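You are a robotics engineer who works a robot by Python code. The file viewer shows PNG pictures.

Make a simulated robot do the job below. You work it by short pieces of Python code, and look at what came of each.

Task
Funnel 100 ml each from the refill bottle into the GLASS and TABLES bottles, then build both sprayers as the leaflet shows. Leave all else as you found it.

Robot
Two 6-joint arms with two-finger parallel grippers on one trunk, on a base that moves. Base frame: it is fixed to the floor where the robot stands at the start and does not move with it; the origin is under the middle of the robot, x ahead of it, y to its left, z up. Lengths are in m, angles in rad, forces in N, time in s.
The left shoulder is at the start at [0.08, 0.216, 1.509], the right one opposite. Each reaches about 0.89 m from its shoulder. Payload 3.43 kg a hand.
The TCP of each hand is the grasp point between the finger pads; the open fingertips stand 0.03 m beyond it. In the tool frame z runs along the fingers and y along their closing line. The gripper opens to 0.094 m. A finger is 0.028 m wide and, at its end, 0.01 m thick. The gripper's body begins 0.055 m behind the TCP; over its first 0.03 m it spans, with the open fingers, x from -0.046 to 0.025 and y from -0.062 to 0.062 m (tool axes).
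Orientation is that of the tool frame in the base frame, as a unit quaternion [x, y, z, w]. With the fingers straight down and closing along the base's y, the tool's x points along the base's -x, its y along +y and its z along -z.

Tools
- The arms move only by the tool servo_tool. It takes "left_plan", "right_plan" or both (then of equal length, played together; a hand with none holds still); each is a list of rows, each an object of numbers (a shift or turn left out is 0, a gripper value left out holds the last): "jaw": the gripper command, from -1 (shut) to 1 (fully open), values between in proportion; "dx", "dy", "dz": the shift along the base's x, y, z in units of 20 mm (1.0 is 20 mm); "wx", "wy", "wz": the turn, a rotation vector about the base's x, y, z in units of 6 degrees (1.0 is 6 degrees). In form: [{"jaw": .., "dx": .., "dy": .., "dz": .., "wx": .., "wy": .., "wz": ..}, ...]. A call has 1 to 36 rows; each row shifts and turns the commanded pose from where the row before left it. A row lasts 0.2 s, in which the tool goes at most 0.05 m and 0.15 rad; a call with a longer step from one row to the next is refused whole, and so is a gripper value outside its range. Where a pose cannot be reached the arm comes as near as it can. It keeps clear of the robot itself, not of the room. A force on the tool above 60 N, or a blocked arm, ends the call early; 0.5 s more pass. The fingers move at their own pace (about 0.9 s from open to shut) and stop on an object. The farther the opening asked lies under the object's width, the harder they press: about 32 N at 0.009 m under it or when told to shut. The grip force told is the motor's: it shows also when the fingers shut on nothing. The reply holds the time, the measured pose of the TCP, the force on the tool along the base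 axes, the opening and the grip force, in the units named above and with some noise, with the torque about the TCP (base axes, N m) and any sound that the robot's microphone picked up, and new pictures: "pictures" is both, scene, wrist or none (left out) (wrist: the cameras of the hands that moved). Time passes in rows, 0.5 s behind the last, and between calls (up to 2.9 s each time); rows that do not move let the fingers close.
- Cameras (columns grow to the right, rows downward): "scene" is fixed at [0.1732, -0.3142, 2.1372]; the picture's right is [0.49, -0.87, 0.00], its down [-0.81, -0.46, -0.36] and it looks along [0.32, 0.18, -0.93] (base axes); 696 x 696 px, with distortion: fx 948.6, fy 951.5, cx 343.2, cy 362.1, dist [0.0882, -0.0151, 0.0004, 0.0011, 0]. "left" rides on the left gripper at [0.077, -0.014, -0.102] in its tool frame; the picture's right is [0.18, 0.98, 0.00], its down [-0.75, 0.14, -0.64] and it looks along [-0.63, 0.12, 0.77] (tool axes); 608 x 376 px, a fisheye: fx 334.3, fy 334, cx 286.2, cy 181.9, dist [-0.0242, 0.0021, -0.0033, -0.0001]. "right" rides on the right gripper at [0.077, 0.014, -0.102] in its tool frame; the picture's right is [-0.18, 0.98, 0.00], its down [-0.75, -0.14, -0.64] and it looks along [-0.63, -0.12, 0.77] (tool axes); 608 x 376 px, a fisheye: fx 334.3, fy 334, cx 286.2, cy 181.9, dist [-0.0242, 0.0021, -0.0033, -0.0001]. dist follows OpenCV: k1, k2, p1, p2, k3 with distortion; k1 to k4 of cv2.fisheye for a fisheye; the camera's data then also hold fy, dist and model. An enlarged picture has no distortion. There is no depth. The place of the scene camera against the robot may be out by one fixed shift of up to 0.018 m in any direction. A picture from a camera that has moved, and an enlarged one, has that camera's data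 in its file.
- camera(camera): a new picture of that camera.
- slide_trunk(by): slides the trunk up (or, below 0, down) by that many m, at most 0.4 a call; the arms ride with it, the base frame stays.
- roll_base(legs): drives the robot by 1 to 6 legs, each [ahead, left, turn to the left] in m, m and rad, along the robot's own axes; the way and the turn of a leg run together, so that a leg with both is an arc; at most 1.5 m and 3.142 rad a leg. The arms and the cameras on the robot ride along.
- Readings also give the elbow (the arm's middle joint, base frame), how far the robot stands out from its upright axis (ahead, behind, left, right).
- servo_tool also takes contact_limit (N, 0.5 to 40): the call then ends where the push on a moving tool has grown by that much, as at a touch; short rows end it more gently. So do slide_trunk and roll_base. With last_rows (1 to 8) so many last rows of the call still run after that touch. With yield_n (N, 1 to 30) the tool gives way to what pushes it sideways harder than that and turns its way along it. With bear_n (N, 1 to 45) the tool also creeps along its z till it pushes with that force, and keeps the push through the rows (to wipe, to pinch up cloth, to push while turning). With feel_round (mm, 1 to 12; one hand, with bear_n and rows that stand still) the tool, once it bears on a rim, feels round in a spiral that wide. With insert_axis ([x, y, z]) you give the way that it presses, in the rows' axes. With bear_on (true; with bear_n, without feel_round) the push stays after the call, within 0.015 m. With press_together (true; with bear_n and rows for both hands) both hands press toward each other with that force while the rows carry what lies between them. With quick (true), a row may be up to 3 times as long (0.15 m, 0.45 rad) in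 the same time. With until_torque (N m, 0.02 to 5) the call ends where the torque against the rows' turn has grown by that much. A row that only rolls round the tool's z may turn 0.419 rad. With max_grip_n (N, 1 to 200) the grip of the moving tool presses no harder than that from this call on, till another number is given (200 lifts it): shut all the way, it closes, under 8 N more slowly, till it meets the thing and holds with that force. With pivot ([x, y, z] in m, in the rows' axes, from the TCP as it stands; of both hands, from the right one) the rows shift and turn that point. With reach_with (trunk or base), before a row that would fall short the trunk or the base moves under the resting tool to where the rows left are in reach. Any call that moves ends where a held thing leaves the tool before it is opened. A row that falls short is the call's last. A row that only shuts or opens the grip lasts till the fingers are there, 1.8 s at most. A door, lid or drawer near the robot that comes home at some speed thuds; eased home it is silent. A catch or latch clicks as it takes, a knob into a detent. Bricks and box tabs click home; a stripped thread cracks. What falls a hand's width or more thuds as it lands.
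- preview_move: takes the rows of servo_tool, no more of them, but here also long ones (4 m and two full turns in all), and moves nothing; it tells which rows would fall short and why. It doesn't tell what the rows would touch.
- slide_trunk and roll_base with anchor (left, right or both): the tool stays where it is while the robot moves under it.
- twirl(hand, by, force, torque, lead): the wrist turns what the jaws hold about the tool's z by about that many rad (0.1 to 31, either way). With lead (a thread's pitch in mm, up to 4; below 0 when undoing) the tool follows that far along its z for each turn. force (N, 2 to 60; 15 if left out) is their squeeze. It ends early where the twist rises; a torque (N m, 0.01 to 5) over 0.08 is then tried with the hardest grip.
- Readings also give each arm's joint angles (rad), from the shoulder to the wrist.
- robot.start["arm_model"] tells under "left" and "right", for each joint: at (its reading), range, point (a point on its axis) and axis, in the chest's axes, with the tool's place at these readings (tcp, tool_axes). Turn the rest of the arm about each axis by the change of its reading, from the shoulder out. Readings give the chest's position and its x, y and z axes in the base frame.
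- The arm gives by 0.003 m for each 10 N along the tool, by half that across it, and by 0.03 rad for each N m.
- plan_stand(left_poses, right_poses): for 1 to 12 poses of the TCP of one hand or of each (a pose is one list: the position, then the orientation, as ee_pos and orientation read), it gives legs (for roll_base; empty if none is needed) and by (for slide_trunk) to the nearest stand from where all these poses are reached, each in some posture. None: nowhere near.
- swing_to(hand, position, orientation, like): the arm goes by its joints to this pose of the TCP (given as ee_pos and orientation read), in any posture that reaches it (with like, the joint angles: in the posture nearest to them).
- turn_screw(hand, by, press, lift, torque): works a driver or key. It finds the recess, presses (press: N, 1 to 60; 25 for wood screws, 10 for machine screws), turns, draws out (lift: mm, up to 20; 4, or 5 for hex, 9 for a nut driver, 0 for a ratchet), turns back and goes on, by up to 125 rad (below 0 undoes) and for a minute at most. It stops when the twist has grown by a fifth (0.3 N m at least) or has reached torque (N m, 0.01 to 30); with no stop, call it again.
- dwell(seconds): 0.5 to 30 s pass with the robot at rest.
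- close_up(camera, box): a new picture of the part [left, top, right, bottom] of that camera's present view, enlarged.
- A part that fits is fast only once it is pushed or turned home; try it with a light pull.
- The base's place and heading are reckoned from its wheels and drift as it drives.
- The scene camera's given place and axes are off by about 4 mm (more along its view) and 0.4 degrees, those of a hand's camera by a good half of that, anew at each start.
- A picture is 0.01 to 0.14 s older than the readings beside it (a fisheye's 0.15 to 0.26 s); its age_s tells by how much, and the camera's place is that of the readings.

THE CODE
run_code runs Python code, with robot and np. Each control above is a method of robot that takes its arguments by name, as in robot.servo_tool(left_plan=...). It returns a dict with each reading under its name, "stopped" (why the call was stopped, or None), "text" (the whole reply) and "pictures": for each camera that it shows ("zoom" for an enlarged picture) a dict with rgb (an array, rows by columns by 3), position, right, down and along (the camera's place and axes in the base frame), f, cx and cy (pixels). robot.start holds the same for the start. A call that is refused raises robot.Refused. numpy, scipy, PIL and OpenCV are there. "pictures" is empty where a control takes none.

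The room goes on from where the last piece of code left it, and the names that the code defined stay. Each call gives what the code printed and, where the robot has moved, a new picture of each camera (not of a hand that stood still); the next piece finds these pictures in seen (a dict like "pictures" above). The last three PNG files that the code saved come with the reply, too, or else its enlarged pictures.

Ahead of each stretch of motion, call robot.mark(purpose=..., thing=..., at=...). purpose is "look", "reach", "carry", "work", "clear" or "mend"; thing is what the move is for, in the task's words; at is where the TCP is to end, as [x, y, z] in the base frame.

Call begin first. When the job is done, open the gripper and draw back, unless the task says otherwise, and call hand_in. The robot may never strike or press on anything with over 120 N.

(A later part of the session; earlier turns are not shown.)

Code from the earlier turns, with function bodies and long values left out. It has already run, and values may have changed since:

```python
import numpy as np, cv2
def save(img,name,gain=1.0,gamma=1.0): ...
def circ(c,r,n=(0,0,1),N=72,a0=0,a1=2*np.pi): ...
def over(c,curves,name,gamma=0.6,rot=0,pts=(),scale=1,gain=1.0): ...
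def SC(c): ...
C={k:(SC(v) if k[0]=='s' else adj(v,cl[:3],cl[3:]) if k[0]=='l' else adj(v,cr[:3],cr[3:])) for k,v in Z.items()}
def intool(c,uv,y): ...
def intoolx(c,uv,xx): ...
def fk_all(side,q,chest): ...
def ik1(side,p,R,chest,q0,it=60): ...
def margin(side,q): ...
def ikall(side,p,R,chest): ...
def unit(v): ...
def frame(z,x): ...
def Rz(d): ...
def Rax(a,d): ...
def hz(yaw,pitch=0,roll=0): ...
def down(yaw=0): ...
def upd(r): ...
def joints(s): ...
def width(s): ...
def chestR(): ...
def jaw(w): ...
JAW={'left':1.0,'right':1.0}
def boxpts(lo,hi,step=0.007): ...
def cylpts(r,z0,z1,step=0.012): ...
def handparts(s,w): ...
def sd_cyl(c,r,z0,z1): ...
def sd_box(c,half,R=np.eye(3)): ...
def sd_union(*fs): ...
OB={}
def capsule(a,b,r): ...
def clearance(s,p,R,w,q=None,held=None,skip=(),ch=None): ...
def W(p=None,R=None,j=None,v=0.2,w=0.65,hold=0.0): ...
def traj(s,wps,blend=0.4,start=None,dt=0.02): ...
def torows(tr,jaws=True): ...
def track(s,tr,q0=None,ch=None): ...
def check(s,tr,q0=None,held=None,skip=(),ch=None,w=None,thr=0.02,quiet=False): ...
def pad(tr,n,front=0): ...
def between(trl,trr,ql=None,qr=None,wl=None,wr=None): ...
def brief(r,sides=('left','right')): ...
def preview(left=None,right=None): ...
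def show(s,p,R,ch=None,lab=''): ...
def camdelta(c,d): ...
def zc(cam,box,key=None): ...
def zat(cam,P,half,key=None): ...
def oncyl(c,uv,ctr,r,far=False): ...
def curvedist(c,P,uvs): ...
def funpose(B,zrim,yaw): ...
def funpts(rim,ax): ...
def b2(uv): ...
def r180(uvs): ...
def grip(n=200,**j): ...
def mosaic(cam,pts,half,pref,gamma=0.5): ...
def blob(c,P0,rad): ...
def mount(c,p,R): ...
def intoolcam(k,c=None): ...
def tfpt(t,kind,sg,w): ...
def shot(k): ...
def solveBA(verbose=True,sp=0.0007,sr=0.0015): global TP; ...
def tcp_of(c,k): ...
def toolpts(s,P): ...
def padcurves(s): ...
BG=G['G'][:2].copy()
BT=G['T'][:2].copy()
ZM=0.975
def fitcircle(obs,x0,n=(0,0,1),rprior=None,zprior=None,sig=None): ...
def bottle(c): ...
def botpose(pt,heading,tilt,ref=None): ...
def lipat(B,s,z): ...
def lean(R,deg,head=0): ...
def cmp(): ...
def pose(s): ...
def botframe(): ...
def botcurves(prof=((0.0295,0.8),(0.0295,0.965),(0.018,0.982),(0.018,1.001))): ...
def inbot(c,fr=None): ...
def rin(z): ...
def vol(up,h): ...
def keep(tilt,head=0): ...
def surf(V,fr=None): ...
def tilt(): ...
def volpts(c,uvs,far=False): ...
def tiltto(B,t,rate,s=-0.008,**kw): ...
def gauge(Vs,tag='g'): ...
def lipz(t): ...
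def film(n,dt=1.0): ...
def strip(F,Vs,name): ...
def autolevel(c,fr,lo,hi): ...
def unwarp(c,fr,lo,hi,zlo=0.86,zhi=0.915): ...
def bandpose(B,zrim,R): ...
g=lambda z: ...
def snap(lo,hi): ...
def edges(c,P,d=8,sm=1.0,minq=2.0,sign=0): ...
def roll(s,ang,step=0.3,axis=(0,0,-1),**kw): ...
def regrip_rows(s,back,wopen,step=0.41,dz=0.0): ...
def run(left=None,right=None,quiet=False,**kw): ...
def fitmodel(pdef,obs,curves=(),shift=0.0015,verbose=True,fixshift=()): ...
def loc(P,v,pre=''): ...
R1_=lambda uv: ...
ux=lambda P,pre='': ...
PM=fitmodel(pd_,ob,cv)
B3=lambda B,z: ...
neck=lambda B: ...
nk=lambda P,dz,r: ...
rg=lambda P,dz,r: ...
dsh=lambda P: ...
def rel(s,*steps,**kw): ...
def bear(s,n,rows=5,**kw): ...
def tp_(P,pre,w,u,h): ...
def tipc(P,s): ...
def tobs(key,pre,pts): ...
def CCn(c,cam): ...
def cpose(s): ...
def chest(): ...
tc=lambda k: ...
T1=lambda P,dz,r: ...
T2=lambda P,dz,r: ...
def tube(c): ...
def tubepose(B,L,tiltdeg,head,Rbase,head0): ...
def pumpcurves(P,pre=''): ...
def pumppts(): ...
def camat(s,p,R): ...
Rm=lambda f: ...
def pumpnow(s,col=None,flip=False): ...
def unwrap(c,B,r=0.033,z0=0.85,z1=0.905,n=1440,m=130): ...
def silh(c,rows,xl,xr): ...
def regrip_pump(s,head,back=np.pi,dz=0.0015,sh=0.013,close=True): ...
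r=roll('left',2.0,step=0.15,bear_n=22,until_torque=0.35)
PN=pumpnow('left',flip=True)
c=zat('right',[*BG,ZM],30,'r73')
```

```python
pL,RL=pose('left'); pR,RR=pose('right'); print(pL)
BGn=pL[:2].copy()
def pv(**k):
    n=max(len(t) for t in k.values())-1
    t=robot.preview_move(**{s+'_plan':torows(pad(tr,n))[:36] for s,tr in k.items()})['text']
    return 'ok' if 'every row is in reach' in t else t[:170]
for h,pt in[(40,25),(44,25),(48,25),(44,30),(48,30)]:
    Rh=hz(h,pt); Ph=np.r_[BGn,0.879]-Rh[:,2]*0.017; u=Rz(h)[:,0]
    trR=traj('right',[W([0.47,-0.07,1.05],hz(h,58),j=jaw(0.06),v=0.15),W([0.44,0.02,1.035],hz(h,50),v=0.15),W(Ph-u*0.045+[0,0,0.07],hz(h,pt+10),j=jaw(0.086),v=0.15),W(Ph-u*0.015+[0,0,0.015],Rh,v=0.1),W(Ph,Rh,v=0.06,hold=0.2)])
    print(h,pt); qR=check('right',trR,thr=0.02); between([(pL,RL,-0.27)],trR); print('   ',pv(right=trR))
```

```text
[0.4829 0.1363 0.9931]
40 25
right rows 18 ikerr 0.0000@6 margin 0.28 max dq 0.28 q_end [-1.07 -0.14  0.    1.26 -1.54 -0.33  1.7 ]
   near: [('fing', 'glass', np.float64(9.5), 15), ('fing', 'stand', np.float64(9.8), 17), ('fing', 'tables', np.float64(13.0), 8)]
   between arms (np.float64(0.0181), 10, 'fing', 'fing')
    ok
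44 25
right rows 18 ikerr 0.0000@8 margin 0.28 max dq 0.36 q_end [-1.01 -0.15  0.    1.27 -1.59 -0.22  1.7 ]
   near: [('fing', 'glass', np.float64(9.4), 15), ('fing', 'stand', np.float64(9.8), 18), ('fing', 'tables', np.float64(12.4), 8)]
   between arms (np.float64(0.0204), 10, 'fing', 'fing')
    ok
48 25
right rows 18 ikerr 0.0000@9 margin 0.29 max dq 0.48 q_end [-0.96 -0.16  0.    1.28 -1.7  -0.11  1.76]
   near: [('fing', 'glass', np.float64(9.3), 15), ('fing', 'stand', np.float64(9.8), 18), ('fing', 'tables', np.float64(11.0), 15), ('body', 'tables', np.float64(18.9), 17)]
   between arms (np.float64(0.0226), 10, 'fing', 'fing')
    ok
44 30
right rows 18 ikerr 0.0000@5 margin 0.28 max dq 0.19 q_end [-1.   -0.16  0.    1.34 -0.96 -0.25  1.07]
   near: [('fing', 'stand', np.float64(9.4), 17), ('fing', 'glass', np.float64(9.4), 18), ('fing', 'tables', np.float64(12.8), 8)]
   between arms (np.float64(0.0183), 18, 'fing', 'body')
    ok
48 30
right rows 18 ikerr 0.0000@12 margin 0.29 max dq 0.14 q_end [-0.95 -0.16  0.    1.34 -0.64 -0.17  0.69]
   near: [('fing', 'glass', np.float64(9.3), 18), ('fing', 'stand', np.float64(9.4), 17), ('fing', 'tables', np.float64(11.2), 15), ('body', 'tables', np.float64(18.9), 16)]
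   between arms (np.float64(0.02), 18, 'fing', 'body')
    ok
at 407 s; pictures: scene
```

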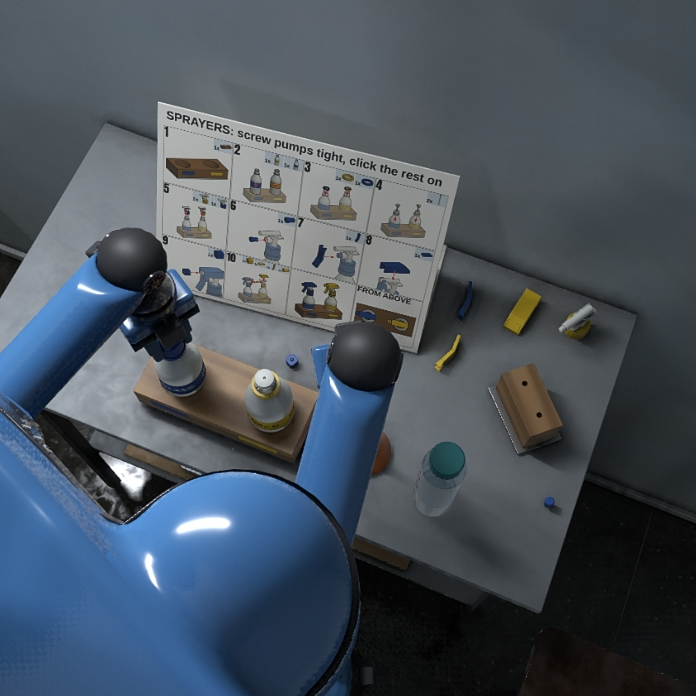

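```python
h,pt=44,27
Rh=hz(h,pt); Ph=np.r_[BGn,0.879]-Rh[:,2]*0.017; u=Rz(h)[:,0]
Pmid=Ph-u*0.045+[0,0,0.07]
trR=traj('right',[W([0.47,-0.07,1.05],hz(h,58),j=jaw(0.06),v=0.15),W([0.437,0.02,1.035],hz(h,50),v=0.15),W(Pmid,hz(h,pt+10),j=jaw(0.088),v=0.15),W(Ph-u*0.015+[0,0,0.015],Rh,v=0.1),W(Ph,Rh,v=0.06,hold=0.2)])
qR=check('right',trR,thr=0.02); between([(pL,RL,-0.27)],trR)
trL=traj('left',[W(pL+[0,0,0.006],v=0.02)],blend=0)
robot.mark(purpose='reach',thing='GLASS bottle',at=Ph.tolist())
r=run(left=trL,right=trR)
c=zat('right',[*BGn,0.88],130,'r74'); over(c,[circ([*BGn,0.879],0.033)]+padcurves('right'),'a.png',gamma=0.5)
s_=zat('scene',[*BG,0.89],55,'s74'); save(s_['rgb'],'b.png',gamma=0.6)
```

```text
right rows 18 ikerr 0.0000@9 margin 0.28 max dq 0.29 q_end [-1.01 -0.16  0.    1.3  -1.32 -0.22  1.43]
   near: [('fing', 'stand', np.float64(9.6), 18), ('fing', 'glass', np.float64(10.4), 14), ('fing', 'tables', np.float64(12.8), 8)]
   between arms (np.float64(0.0216), 10, 'fing', 'fing')
left p [0.4844 0.1346 0.9949] F [1.1, -1.1, 7.5] T [-0.16, 0.01, 0.02] w 0.0344 g 31.9 q [-0.28 -0.18  0.    2.04  0.   -1.86 -1.74]
right p [0.4777 0.1246 0.8844] F [-0.4, 0.8, -0.3] T [-0.03, -0.01, -0.02] w 0.088 g 0.2 q [-1.01 -0.15  0.    1.29 -1.33 -0.22  1.43]
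t 411.2 stopped: None | left joints allow a turn about the tool's z of: [1.222, -4.712] / right joints allow a turn about the tool's z of: [1.571, -4.363] | chest [0.1308, -0.0012, 1.5085]
   left err mm [-1.   0.1 -4.8] deg [ 0.2  -0.03 -0.57]
   right err mm [ 0.8  1.3 -0.5] deg [-0.07  0.24 -0.18]
at 411 s; pictures: scene, right, a.png, b.png
```

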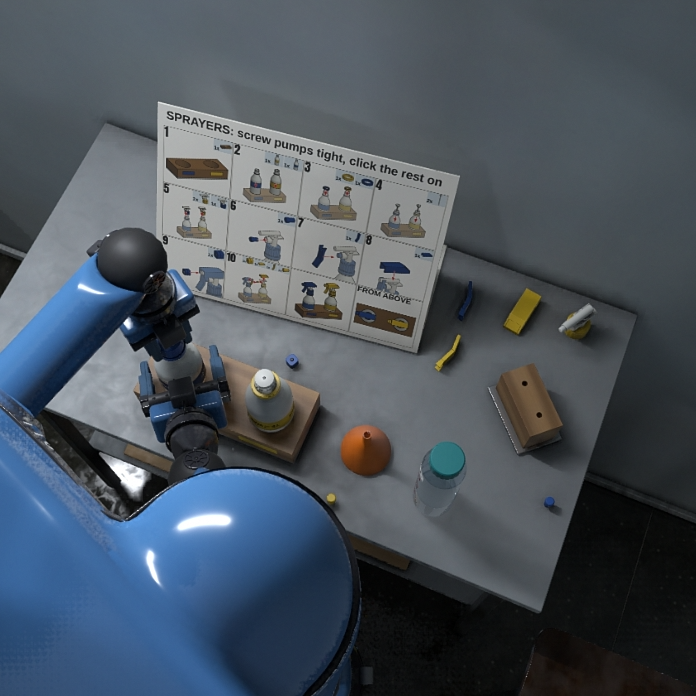

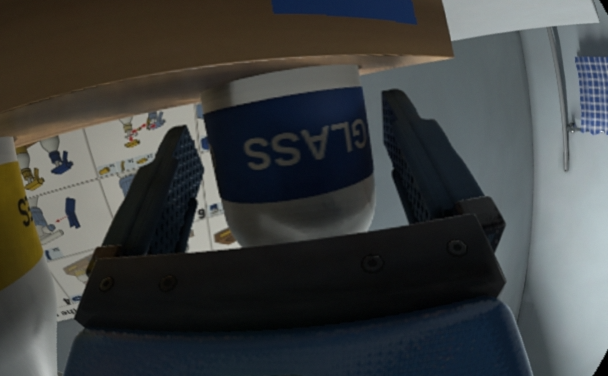

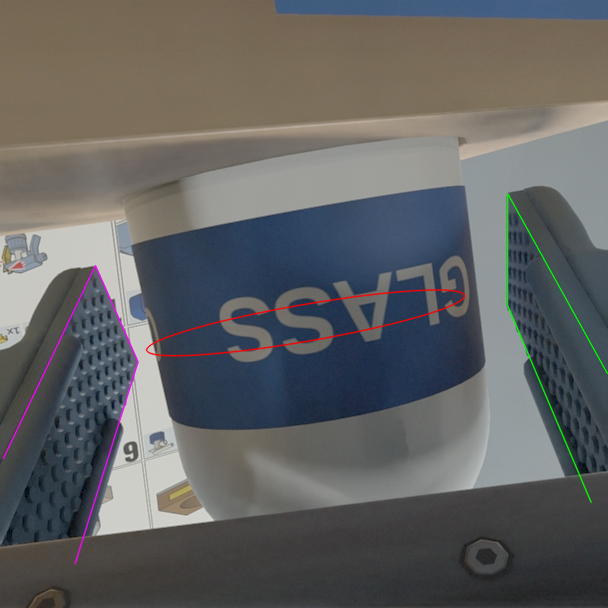

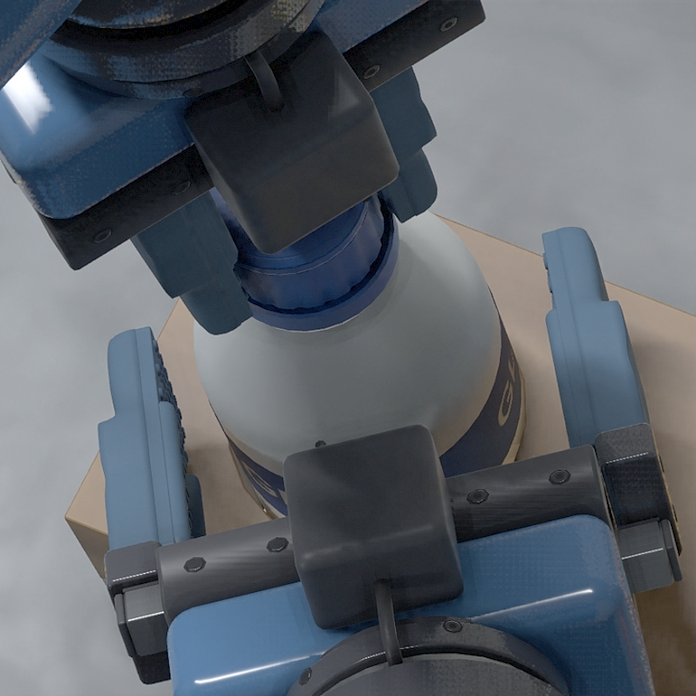

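```python
pR,RR=pose('right'); d=RR[:,1]*0.002/0.02
robot.mark(purpose='reach',thing='GLASS bottle',at=(pR+RR[:,1]*0.002).tolist())
r=upd(robot.servo_tool(right_plan=[dict(dx=float(d[0]),dy=float(d[1]),dz=float(d[2]),jaw=jaw(0.075)),dict(jaw=-1.0)],max_grip_n=200)); JAW['right']=-1.0; brief(r)
cA=zat('right',[*BGn,0.88],130,'r75')
robot.mark(purpose='work',thing='blue pump',at=pose('left')[0].tolist())
r=roll('left',0.5,step=0.06,bear_n=5,until_torque=0.45)
print(pumpnow('left',flip=True))
cB=zat('right',[*BGn,0.88],130,'r76'); save(np.hstack([cA['rgb'],cB['rgb']]),'a.png',gamma=0.5)
c=zat('left',[*BG,0.97],70,'l76'); save(np.hstack([C['l73']['rgb'],c['rgb']]),'b.png',gamma=0.5)
```

```text
left p [0.4842 0.1348 0.9949] F [-0.4, 0.0, 8.0] T [-0.15, -0.02, 0.0] w 0.0344 g 31.2 q [-0.28 -0.18  0.    2.04  0.   -1.86 -1.74]
right p [0.4759 0.1248 0.8857] F [0.7, -0.1, 1.1] T [0.02, 0.0, -0.02] w 0.0669 g 32.0 q [-1.01 -0.15  0.    1.3  -1.32 -0.23  1.44]
t 412.7 stopped: None | right joints allow a turn about the tool's z of: [1.571, -4.363] | chest [0.1307, -0.001, 1.5085]
left p [0.4861 0.1358 0.9949] F [0.1, 1.9, 0.2] T [0.08, 0.02, -0.12] w 0.0344 g 32.1 q [-0.28 -0.18  0.    2.04  0.   -1.86 -1.82]
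right p [0.4757 0.1255 0.8852] F [-1.2, 0.3, 1.5] T [0.07, -0.02, 0.13] w 0.0663 g 28.9 q [-1.02 -0.16  0.    1.3  -1.33 -0.23  1.44]
t 413.8 stopped: stopped in row 3 (left hand): the torque grew by the amount asked; the commanded pose is now the measured one | left joints allow a turn about the tool's z of: [1.047, -4.712] / stopped in row 3 (left hand): the torque grew by the amount asked; the commanded pose is now the measured one | chest [0.1296, -0.0014, 1.5083]
   turned 0.077 cam z [0.4826 0.1377 0.9945] [0.4699 0.127  0.8884]
{'x': np.float64(0.4826001542351185), 'y': np.float64(0.13758315537953186), 'z': np.float64(0.9597274202402721), 'a': np.float64(59.85853668121077)}
at 414 s; pictures: scene, right, left, a.png, b.png
```

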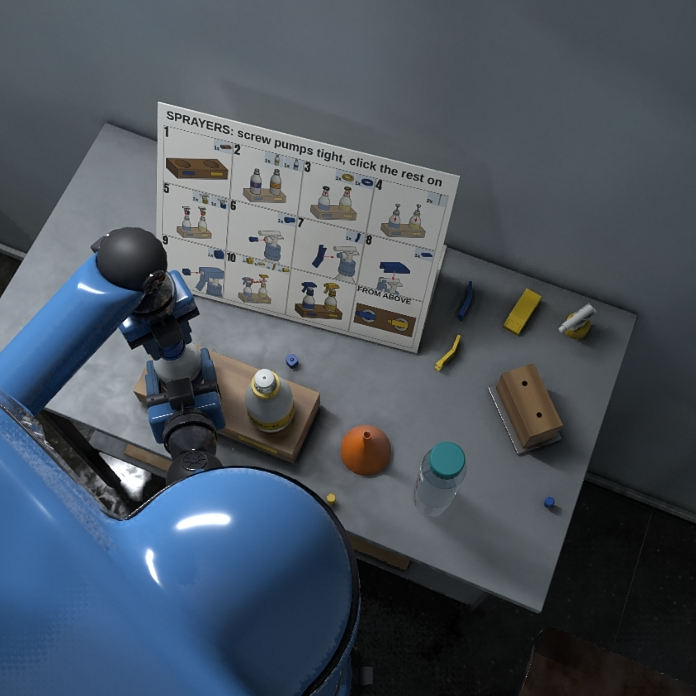

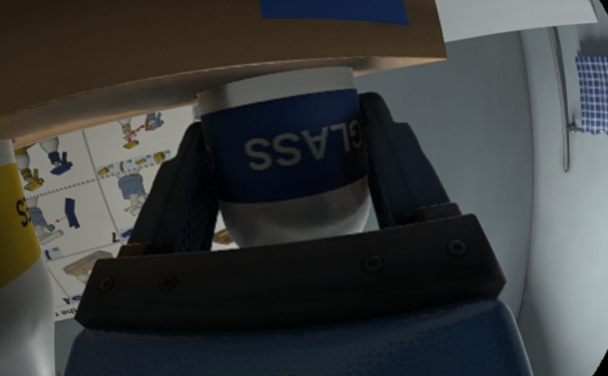

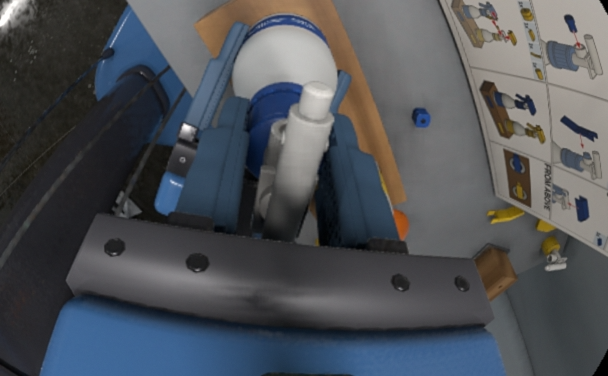

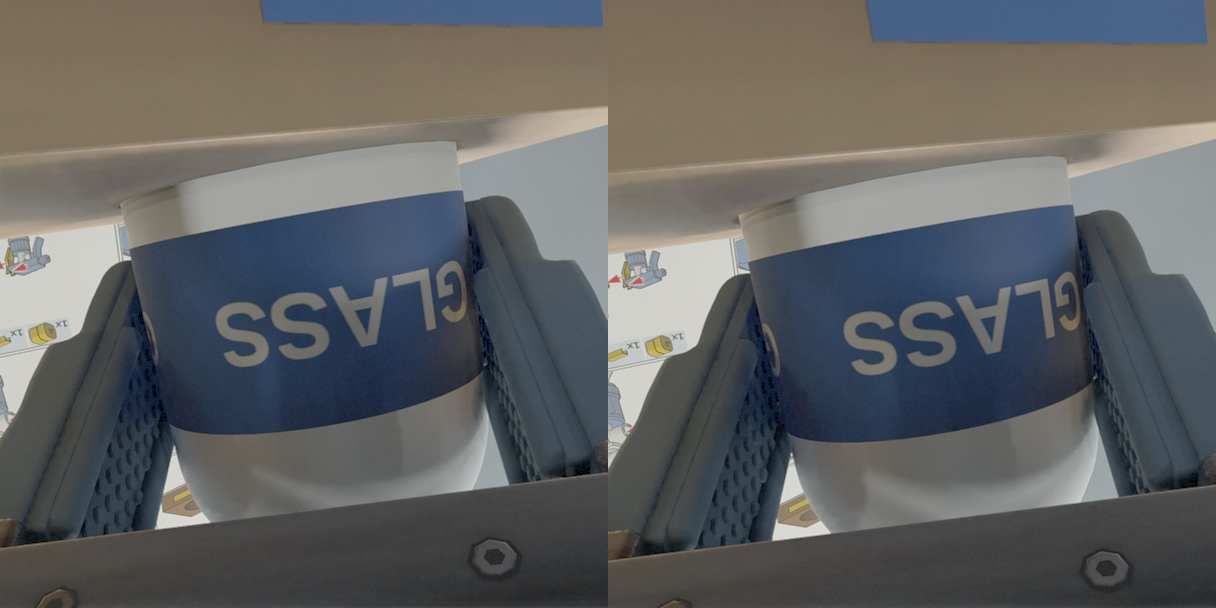

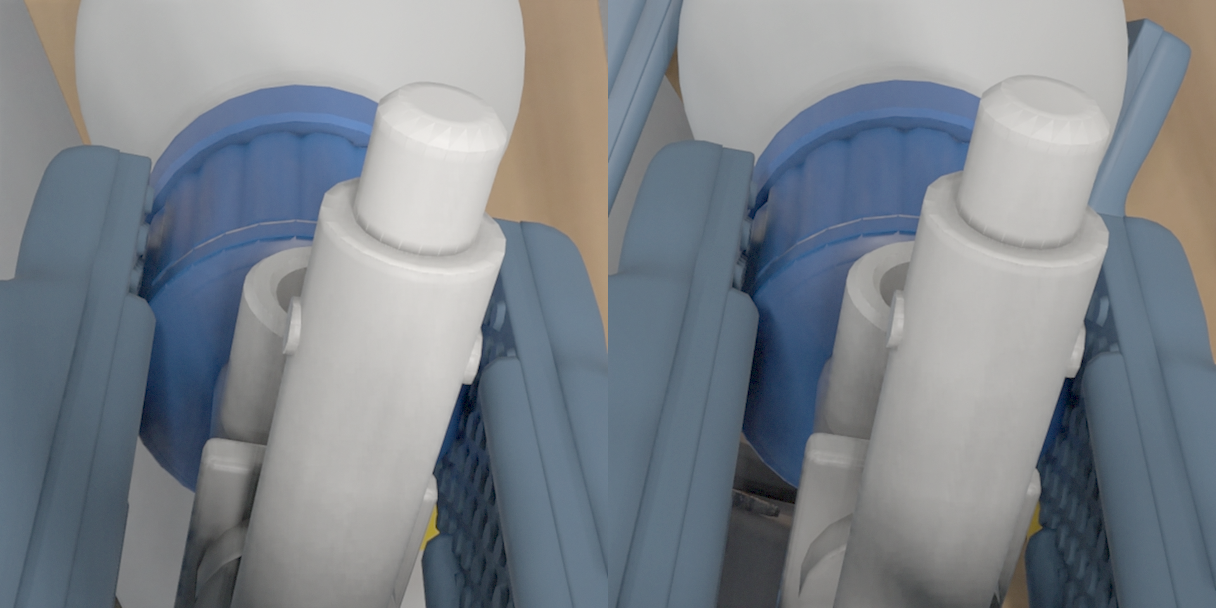

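```python
robot.mark(purpose='work',thing='blue pump',at=pose('left')[0].tolist())
r=roll('left',0.08,step=0.02,until_torque=0.85)
cC=zat('right',[*BGn,0.88],130,'r77'); save(np.hstack([cB['rgb'],cC['rgb']]),'a.png',gamma=0.5)
print(pumpnow('left',flip=True))
```

```text
left p [0.4863 0.1359 0.995 ] F [1.7, -0.3, 0.9] T [-0.02, -0.05, 0.55] w 0.0344 g 31.7 q [-0.28 -0.18  0.    2.04  0.   -1.86 -1.88]
right p [0.4758 0.1253 0.8853] F [-3.1, 1.2, -0.2] T [-0.07, -0.1, -0.54] w 0.0663 g 28.6 q [-1.03 -0.16  0.    1.3  -1.34 -0.27  1.46]
t 415.3 stopped: None | left joints allow a turn about the tool's z of: [1.047, -4.887] | chest [0.1298, -0.0015, 1.5083]
   turned 0.059 cam z [0.4834 0.1371 0.9939] [0.4714 0.128  0.8865]
{'x': np.float64(0.48346381748667416), 'y': np.float64(0.13692314735912972), 'z': np.float64(0.9590814520064809), 'a': np.float64(56.7011930725724)}
at 415 s; pictures: scene, left, a.png
```

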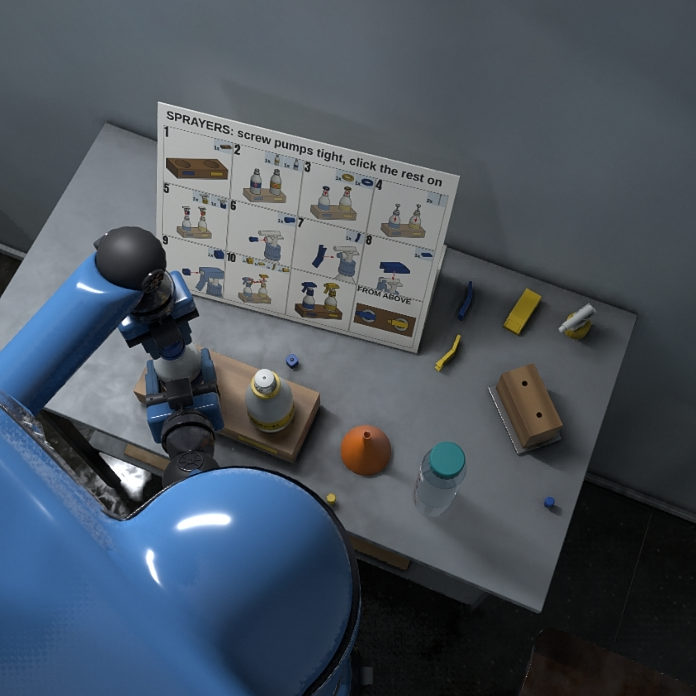

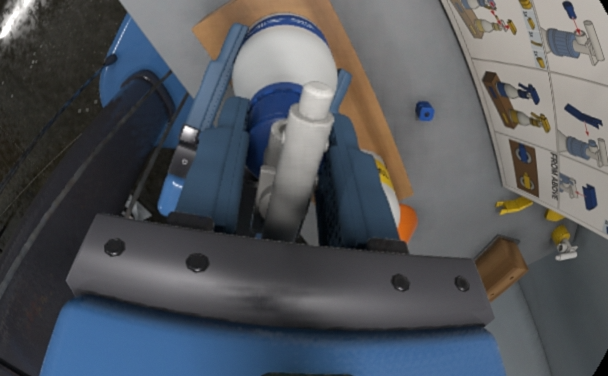

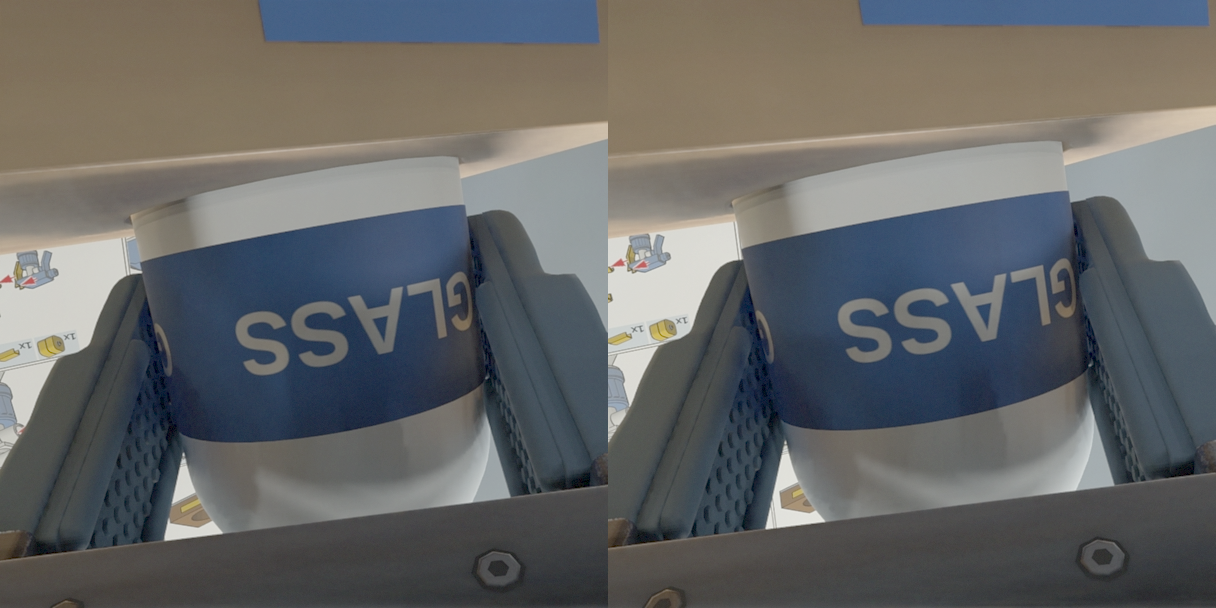

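```python
def sprayer(B,head,shroud=False,zb=0.957):
    R=Rz(head); o=np.r_[B[:2],zb]; L=lambda v:o+R@np.array(v)
    parts=[sd_cyl(B,0.0195,zb-0.007,zb+0.022),sd_box(L([0.001,0,0.04]),[0.021,0.0093,0.018],R),sd_box(L([0.0176,0,0.0591]),[0.0297,0.0072,0.006],R)]
    if shroud: parts+=[sd_box(L([0.005,0,0.06]),[0.036,0.011,0.011],R),sd_box(L([0.036,0,0.03]),[0.009,0.009,0.03],R),sd_box(L([0.047,0,0.0591]),[0.007,0.007,0.007],R)]
    return sd_union(*parts)
pL,RL=pose('left'); pR,RR=pose('right')
OB['bspray']=sprayer(BGn,56.7)
YP=np.array([PM['yx'],PM['yy'],0.8003]); OB['ypump']=sprayer(YP,156.4,zb=0.8003)
DT=0.18; lo=chest()-[0,0,DT]
for ln in (18,21):
    Ry=hz(-20,90-ln); Py=YP+[0,0,0.017]-Ry[:,2]*0.022; Phov=Py-Ry[:,2]*0.055
    Pmid=Ph-u*0.045+[0,0,0.07]
    trR=traj('right',[W(pR,j=jaw(0.088),hold=0.5),W(Ph-u*0.015+[0,0,0.015],Rh,v=0.08),W(Pmid,hz(44,37),v=0.15),W([0.437,0.02,1.04],hz(44,50),j=jaw(0.06),v=0.2),W([0.50,-0.09,1.07],hz(30,62),v=0.25),W(Phov+[0,0,DT],Ry,v=0.25)])
    qR=check('right',trR,thr=0.02); print(pv(right=trR))
    t2=traj('right',[W(Py,Ry,j=jaw(0.06))],start=(Phov,Ry)); check('right',t2,q0=qR[-1],ch=lo,thr=0.05,w=0.06)
hT,ptT=-30,27
RhT=hz(hT,ptT); uT=Rz(hT)[:,0]; PhT=np.r_[BT,0.879]-RhT[:,2]*0.017; PmidT=PhT-uT*0.045+[0,0,0.07]; RmidT=hz(hT,37)
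b=Rz(236.7)[:,0]
trL=traj('left',[W(pL,j=jaw(0.07),hold=2.2),W(pL+b*0.045+[0,0,0.012],down(240),v=0.12),W([0.425,0.075,1.015],hz(285,78),v=0.12),W([0.42,0.045,0.995],hz(325,55),j=jaw(0.088),v=0.12),W(PmidT,RmidT,v=0.1)])
qL=check('left',trL,thr=0.025); between(trL,trR); print(pv(left=trL,right=trR))
check('left',[trL[-1]]*2,q0=qL[-1],ch=lo,thr=0.03)
```

```text
right rows 22 ikerr 0.0000@17 margin 0.26 max dq 0.37 q_end [ 0.15  0.66  0.    1.09 -0.06 -1.44  0.2 ]
   near: [('fing', 'glass', np.float64(-31.8), 0), ('fing', 'stand', np.float64(9.2), 1), ('fing', 'tables', np.float64(16.7), 5)]
ok
right rows 4 ikerr 0.0000@3 margin 0.56 max dq 0.12 q_end [ 0.15  0.74  0.    0.78 -0.06 -1.21  0.21]
   near: [('fing', 'table', np.float64(5.4), 4), ('fing', 'ypump', np.float64(10.5), 4), ('body', 'ypump', np.float64(17.1), 4), ('cam', 'holder', np.float64(20.7), 4), ('fing', 'wall', np.float64(23.3), 4), ('arm', 'refill', np.float64(24.4), 0), ('body', 'wall', np.float64(29.2), 4)]
right rows 22 ikerr 0.0000@21 margin 0.26 max dq 0.37 q_end [ 0.14  0.61  0.    1.16 -0.07 -1.41  0.2 ]
   near: [('fing', 'glass', np.float64(-31.8), 0), ('fing', 'stand', np.float64(9.2), 1), ('fing', 'tables', np.float64(16.7), 5)]
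ok
right rows 4 ikerr 0.0000@3 margin 0.59 max dq 0.12 q_end [ 0.15  0.69  0.    0.86 -0.08 -1.19  0.21]
   near: [('fing', 'table', np.float64(4.8), 4), ('fing', 'ypump', np.float64(10.5), 4), ('cam', 'holder', np.float64(13.6), 4), ('arm', 'refill', np.float64(13.9), 0), ('body', 'ypump', np.float64(15.1), 4), ('fing', 'wall', np.float64(23.2), 4), ('body', 'wall', np.float64(33.4), 4)]
left rows 31 ikerr 0.0000@24 margin 0.12 max dq 0.19 q_end [-0.81 -0.55  0.    1.92 -0.48 -0.51  0.6 ]
   near: [('fing', 'bspray', np.float64(-13.9), 0), ('fing', 'glass', np.float64(-11.1), 0)]
   between arms (np.float64(0.0163), 7, 'fing', 'fing')
ok
left rows 1 ikerr 0.0000@0 margin 0.07 max dq 0.00 q_end [-0.81 -0.57  0.    2.5  -0.26 -1.04  0.31]
   near: [('fing', 'bspray', np.float64(28.9), 0), ('fing', 'glass', np.float64(29.8), 0), ('fing', 'tables', np.float64(29.8), 0)]
at 415 s; pictures: scene
```

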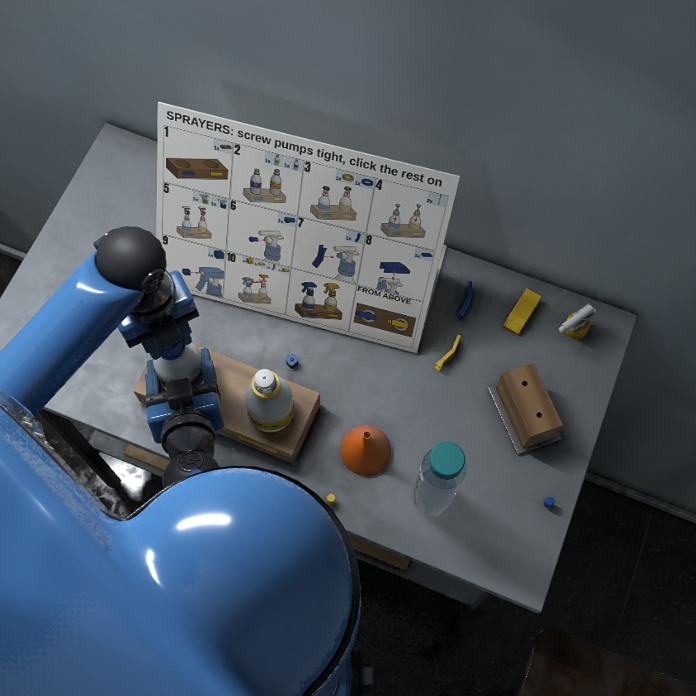

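```python
DT=0.16; lo=chest()-[0,0,DT]; ln=18
Ry=hz(-20,90-ln); Py=YP+[0,0,0.017]-Ry[:,2]*0.022; Phov=Py-Ry[:,2]*0.055
trR=traj('right',[W(pR,j=jaw(0.088),hold=0.7),W(Ph-u*0.015+[0,0,0.015],Rh,v=0.08),W(Pmid,hz(44,37),v=0.15),W([0.437,0.02,1.04],hz(44,50),j=jaw(0.06),v=0.2),W([0.50,-0.09,1.07],hz(30,62),v=0.25),W(Phov+[0,0,DT],Ry,v=0.23)])
trL=traj('left',[W(pL,hold=1.8),W(pL,j=jaw(0.07),hold=0.7),W(pL+b*0.045+[0,0,0.012],down(240),v=0.12),W([0.425,0.075,1.015],hz(285,78),v=0.12),W([0.42,0.045,0.995],hz(325,55),j=jaw(0.088),v=0.12),W(PmidT,RmidT,v=0.1)])
qR=check('right',trR[1:],thr=0.02); qL=check('left',trL[12:],thr=0.02); between(trL[1:],trR[1:],wl=0.04)
t2=traj('right',[W(Py,Ry,j=jaw(0.06))],start=(Phov,Ry)); check('right',t2,q0=qR[-1],ch=lo,thr=0.05,w=0.06)
robot.mark(purpose='reach',thing='yellow pump',at=(Phov+[0,0,DT]).tolist())
r=run(left=trL,right=trR)
```

```text
right rows 23 ikerr 0.0000@16 margin 0.26 max dq 0.37 q_end [ 0.15  0.66  0.    1.03 -0.06 -1.38  0.2 ]
   near: [('fing', 'glass', np.float64(8.7), 0), ('fing', 'stand', np.float64(9.2), 0), ('fing', 'tables', np.float64(16.8), 5)]
left rows 20 ikerr 0.0000@13 margin 0.12 max dq 0.19 q_end [-0.81 -0.55  0.    1.92 -0.48 -0.51  0.6 ]
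   near: [('fing', 'bspray', np.float64(9.3), 11), ('fing', 'glass', np.float64(17.7), 0)]
   between arms (np.float64(0.022), 8, 'fing', 'fing')
right rows 4 ikerr 0.0000@2 margin 0.63 max dq 0.14 q_end [ 0.15  0.76  0.    0.67 -0.07 -1.13  0.21]
   near: [('fing', 'table', np.float64(5.4), 4), ('fing', 'ypump', np.float64(10.5), 4), ('body', 'ypump', np.float64(17.1), 4), ('cam', 'holder', np.float64(20.7), 4), ('fing', 'wall', np.float64(23.3), 4), ('body', 'wall', np.float64(29.2), 4), ('arm', 'refill', np.float64(40.7), 0)]
left p [0.4507 0.0274 0.9586] F [-0.3, -0.2, 0.0] T [-0.01, -0.01, -0.03] w 0.0877 g 0.1 q [-0.8  -0.55  0.    1.93 -0.45 -0.51  0.56]
right p [ 0.8372 -0.3267  1.0486] F [0.4, 0.1, 0.8] T [0.03, -0.01, 0.0] w 0.0599 g 0.1 q [ 0.16  0.66  0.    1.03 -0.04 -1.37  0.18]
t 422.5 stopped: None | left joints allow a turn about the tool's z of: [3.491, -2.443] / right joints allow a turn about the tool's z of: [2.793, -3.142] | chest [0.1301, -0.0017, 1.5083]
   left err mm [1.9 1.  1.1] deg [ 0.56 -0.14 -0.83]
   right err mm [ 1.2 -3.5 -2.3] deg [ 0.65 -0.48  0.55]
at 422 s; pictures: scene, right, left
```

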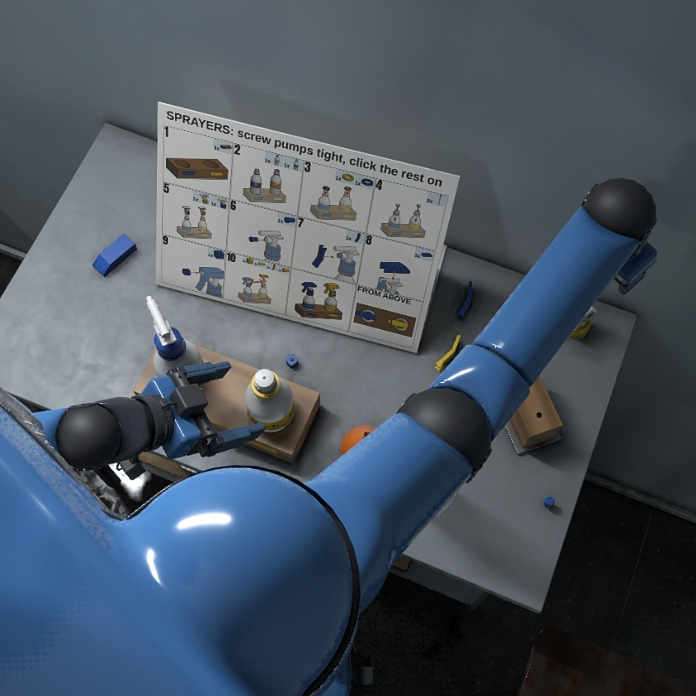

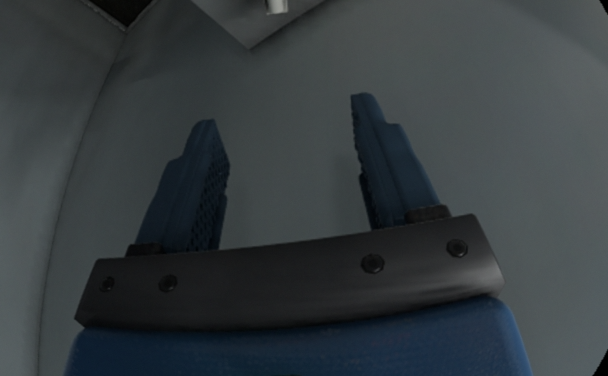

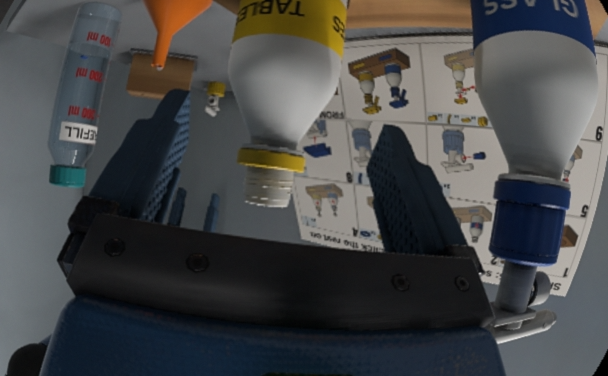

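```python
c=zat('left',[*BGn,0.975],65,'l78'); save(np.rot90(c['rgb'],2),'a.png',gamma=0.5)
robot.mark(purpose='reach',thing='yellow pump',at=Phov.tolist())
r=upd(robot.slide_trunk(by=-DT,anchor='left')); brief(r)
r=upd(robot.dwell(seconds=0.5))
print(pose('left')[0],pose('right')[0],Phov)
YPP=dict(x=YP[0],y=YP[1],z=YP[2],a=156.4)
c=zat('right',YP+[0,0,0.03],60,'r78'); over(c,pumpcurves(YPP)+padcurves('right'),'b.png',gamma=0.5)
```

```text
left p [0.4506 0.0277 0.9591] F [0.7, 0.5, 0.5] T [0.0, -0.01, 0.03] w 0.0877 g 0.0 q [-0.8  -0.59  0.    2.45 -0.26 -0.98  0.3 ]
right p [ 0.835  -0.3271  0.8891] F [0.4, -0.4, -0.3] T [0.01, -0.03, -0.01] w 0.0599 g 0.1 q [ 0.16  0.66  0.    1.03 -0.04 -1.37  0.18]
t 425.4 stopped: None |  | chest [0.1295, 0.0002, 1.3486]
[0.4502 0.0296 0.9581] [ 0.831  -0.3255  0.8902] [ 0.83   -0.322   0.8905]
at 426 s; pictures: scene, right, a.png, b.png
```

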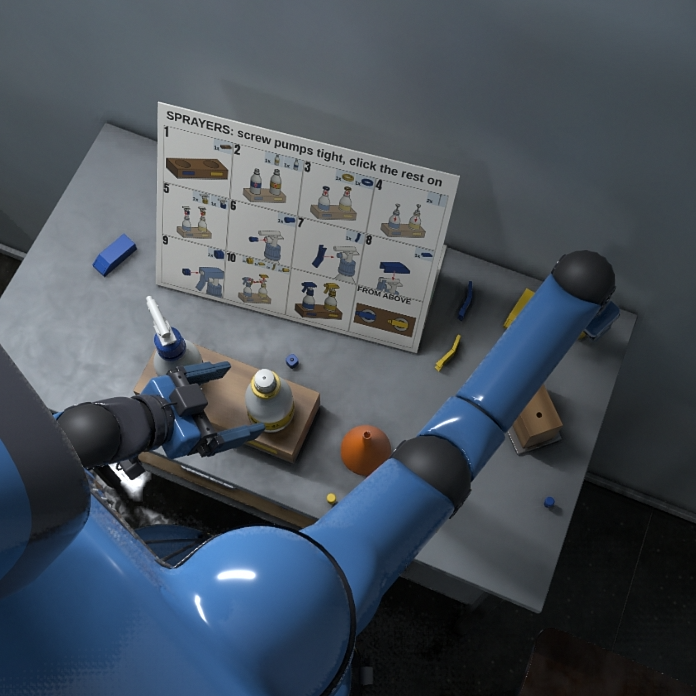

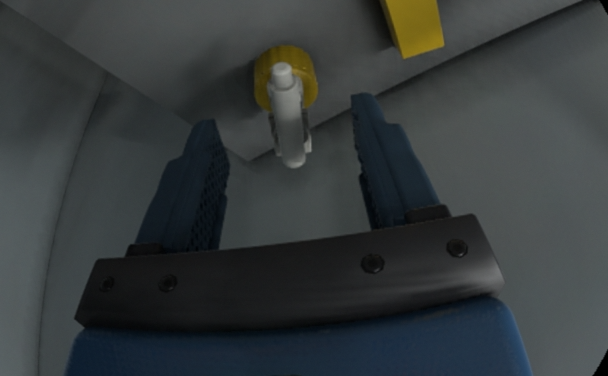

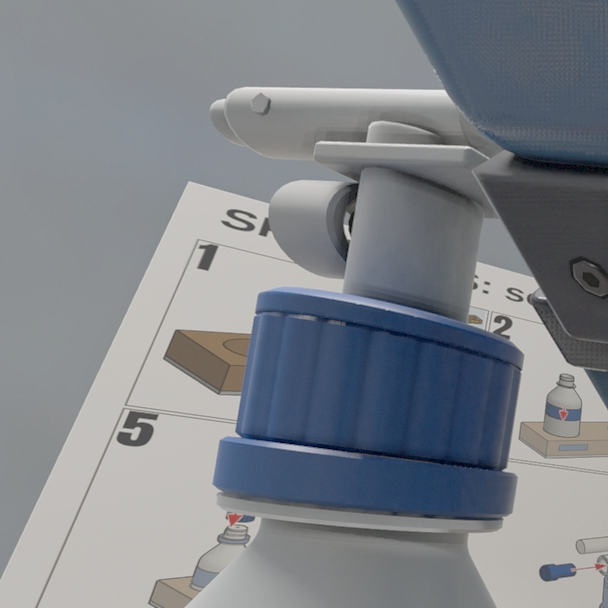

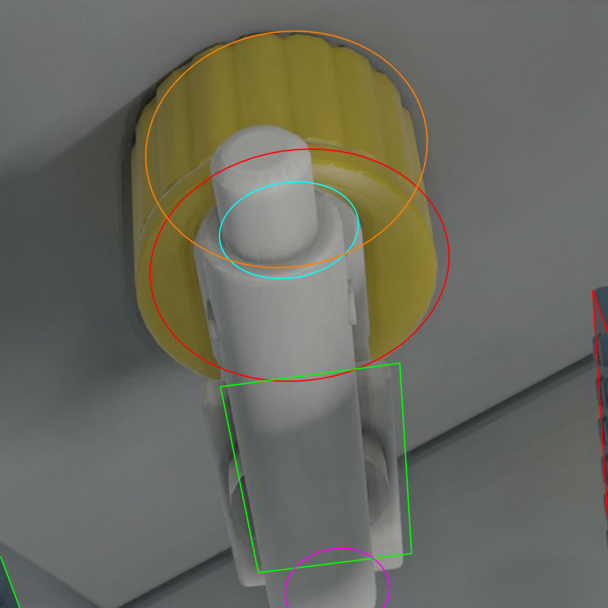

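```python
pd_=dict(x=(YP[0],0.01),y=(YP[1],0.01),z=(0.8003,0.001),a=(156.4,5))
ob=[('r78',lambda P:loc(P,[PM['pu0'],-PM['pw'],PM['pz']]),(402,567)),('r78',lambda P:loc(P,[PM['pu0'],PM['pw'],PM['pz']]),(241,586)),
    ('r78',lambda P:loc(P,[PM['b2'],0,PM['bz']]),(260,150))]
cv=[('r78',lambda P:circ(loc(P,[0,0,PM['hc']]),PM['rc'],N=180),[(135,275),(146,325),(180,365),(437,255),(430,295),(405,335),(160,195),(330,148),(400,180)]),
    ('r78',lambda P:circ(loc(P,[0,0,0]),PM['rc'],N=180),[(285,33),(225,45),(170,80),(340,42),(385,72),(140,120)]),
    ('r78',lambda P:circ(loc(P,[PM['b1'],0,PM['bz']]),PM['rb'],Rz(P['a'])[:,0],N=90),[(202,240),(225,272),(270,279),(315,260),(340,222)])]
YPP=fitmodel(pd_,ob,cv,fixshift=('r78',))
over(c,pumpcurves(YPP),'b.png',gamma=0.5)
```

```text
{'x': (0.8501, 0.0005), 'y': (-0.3309, 0.0002), 'z': (0.8024, 0.0007), 'a': (156.1829, 0.1825)}
shifts []
[('r78', (402, 567), [-3.2, -7.2]), ('r78', (241, 586), [2.5, -7.2]), ('r78', (260, 150), [0.2, 5.6]), ('r78', 'curve', [-0.9, 2.7, 7.0, -0.2, -0.2, 1.2, 8.7, 4.5, 3.2]), ('r78', 'curve', [-3.1, -5.6, -6.2, -0.9, -1.1, -2.9]), ('r78', 'curve', [-1.7, -1.2, -2.3, -5.8, -1.7])]
at 426 s; pictures: b.png
```

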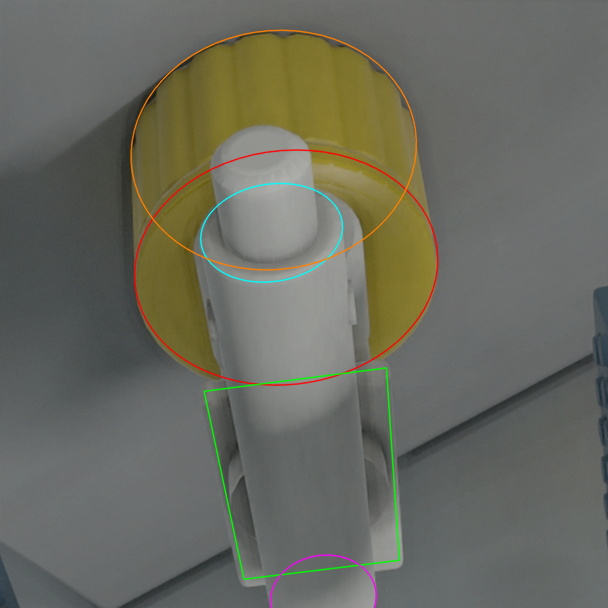

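```python
YP=np.array([0.8504,-0.3310,0.8016]); Ry=hz(-22,72); Py=YP+[0,0,0.017]-Ry[:,2]*0.022
robot.mark(purpose='reach',thing='yellow pump',at=Py.tolist())
tr=traj('right',[W(Py-Ry[:,2]*0.02,Ry,j=jaw(0.052),v=0.1),W(Py,Ry,v=0.05,hold=0.4)],blend=0.2)
r=run(right=tr)
YPP=dict(x=YP[0],y=YP[1],z=YP[2],a=156.2)
c=zat('right',YP+[0,0,0.025],75,'r79'); over(c,pumpcurves(YPP)+padcurves('right'),'b.png',gamma=0.5)
c2=zat('left',YP+[0,0,0.03],22,'l79'); over(c2,pumpcurves(YPP)+padcurves('right'),'a.png',gamma=0.5,rot=2)
```

```text
right p [ 0.8486 -0.3291  0.839 ] F [-0.2, 0.0, 0.0] T [0.02, 0.0, 0.03] w 0.0521 g 0.1 q [ 0.15  0.76  0.    0.68 -0.08 -1.14  0.25]
t 427.7 stopped: None | right joints allow a turn about the tool's z of: [2.618, -3.142] | chest [0.1295, 0.0002, 1.3487]
   right err mm [ 1.6  0.3 -0.4] deg [-0.05  0.12  0.21]
at 428 s; pictures: scene, right, b.png, a.png
```

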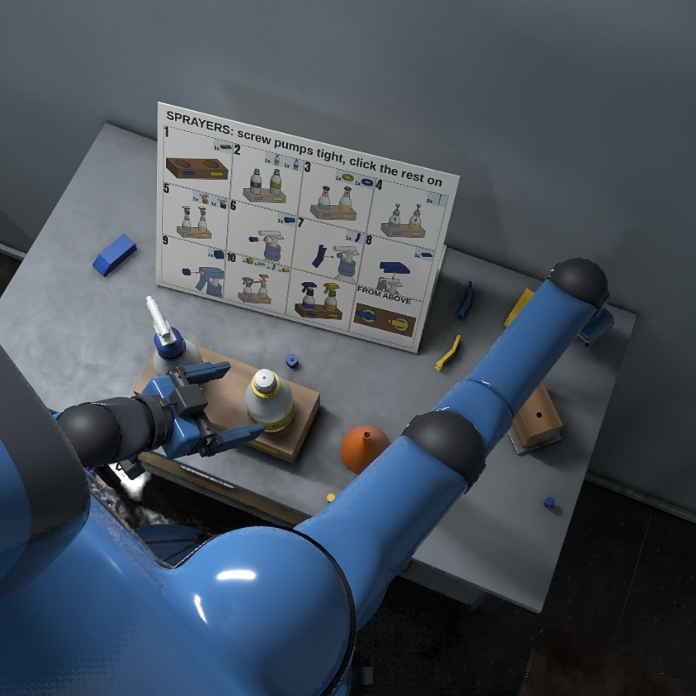

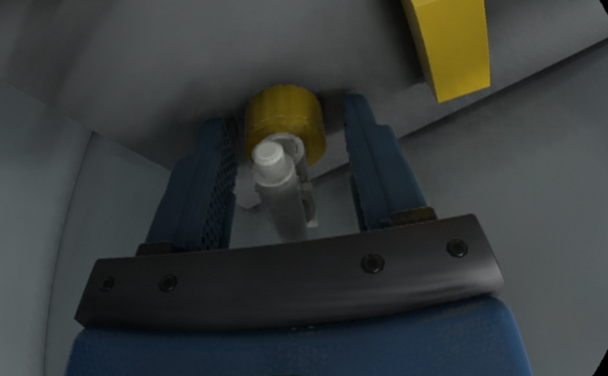

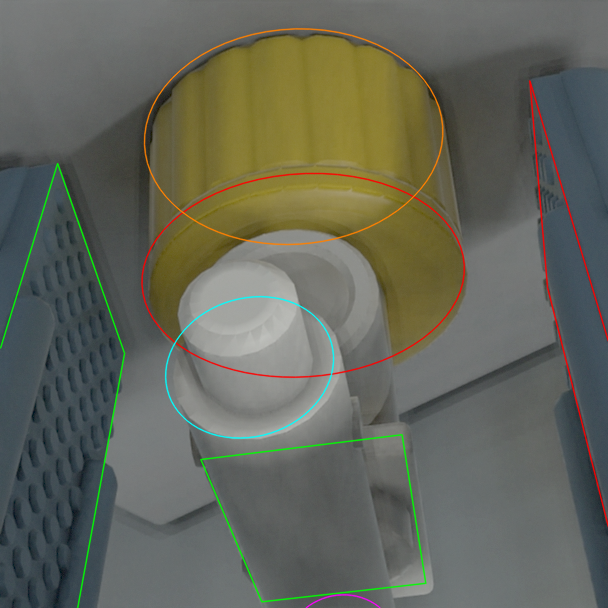

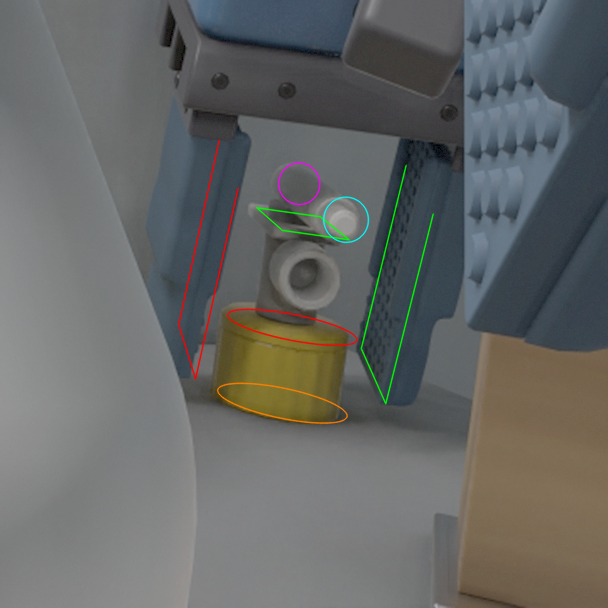

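```python
p,R=pose('right'); colY=R.T@(YP+Rz(-22)[:,0]*0.0003-p); colY[1]=0; upY=R.T@np.array([0,0,1.]); fwY=R.T@Rz(156.2)[:,0]; print(colY,upY,fwY)
r=grip(n=200,right=-1)
c=zat('right',YP+[0,0,0.025],75,'r80')
robot.mark(purpose='carry',thing='yellow pump',at=(p+[0,0,DT]).tolist())
r=upd(robot.slide_trunk(by=DT,anchor='left')); brief(r)
def pumpY():
    p,R=pose('right'); b=p+R@colY; u=R@fwY
    print('tilt',np.round(np.degrees((R@upY)[:2]),2))
    return dict(x=b[0],y=b[1],z=b[2],a=np.degrees(np.arctan2(u[1],u[0])))
PN=pumpY(); print(PN)
c=zat('right',loc(PN,[0,0,0.025]),75,'r81'); over(c,pumpcurves(PN)+padcurves('right'),'b.png',gamma=0.5)
```

```text
[0.0061 0.     0.0375] [-0.3075 -0.0016 -0.9515] [ 0.9509  0.0351 -0.3074]
right p [ 0.8489 -0.3289  0.8398] F [0.1, -0.9, 1.8] T [0.02, -0.01, 0.02] w 0.0347 g 31.6 q [ 0.15  0.76  0.    0.68 -0.08 -1.14  0.25]
t 428.8 stopped: None | right joints allow a turn about the tool's z of: [2.618, -3.142] | chest [0.1294, 0.0002, 1.3487]
left p [0.452  0.0284 0.9581] F [0.4, -0.7, 0.0] T [-0.01, -0.03, 0.02] w 0.0877 g 0.0 q [-0.81 -0.56  0.    1.94 -0.45 -0.52  0.56]
right p [ 0.8487 -0.3299  0.9973] F [0.3, -0.3, 0.5] T [-0.04, 0.0, 0.02] w 0.0347 g 32.1 q [ 0.15  0.76  0.    0.69 -0.08 -1.14  0.25]
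t 431.7 stopped: None |  | chest [0.1299, -0.0001, 1.5058]
tilt [-0.01  0.09]
{'x': np.float64(0.8507125744346153), 'y': np.float64(-0.33161463325246354), 'z': np.float64(0.9613011672069609), 'a': np.float64(156.29553915555968)}
at 432 s; pictures: scene, right, b.png
```

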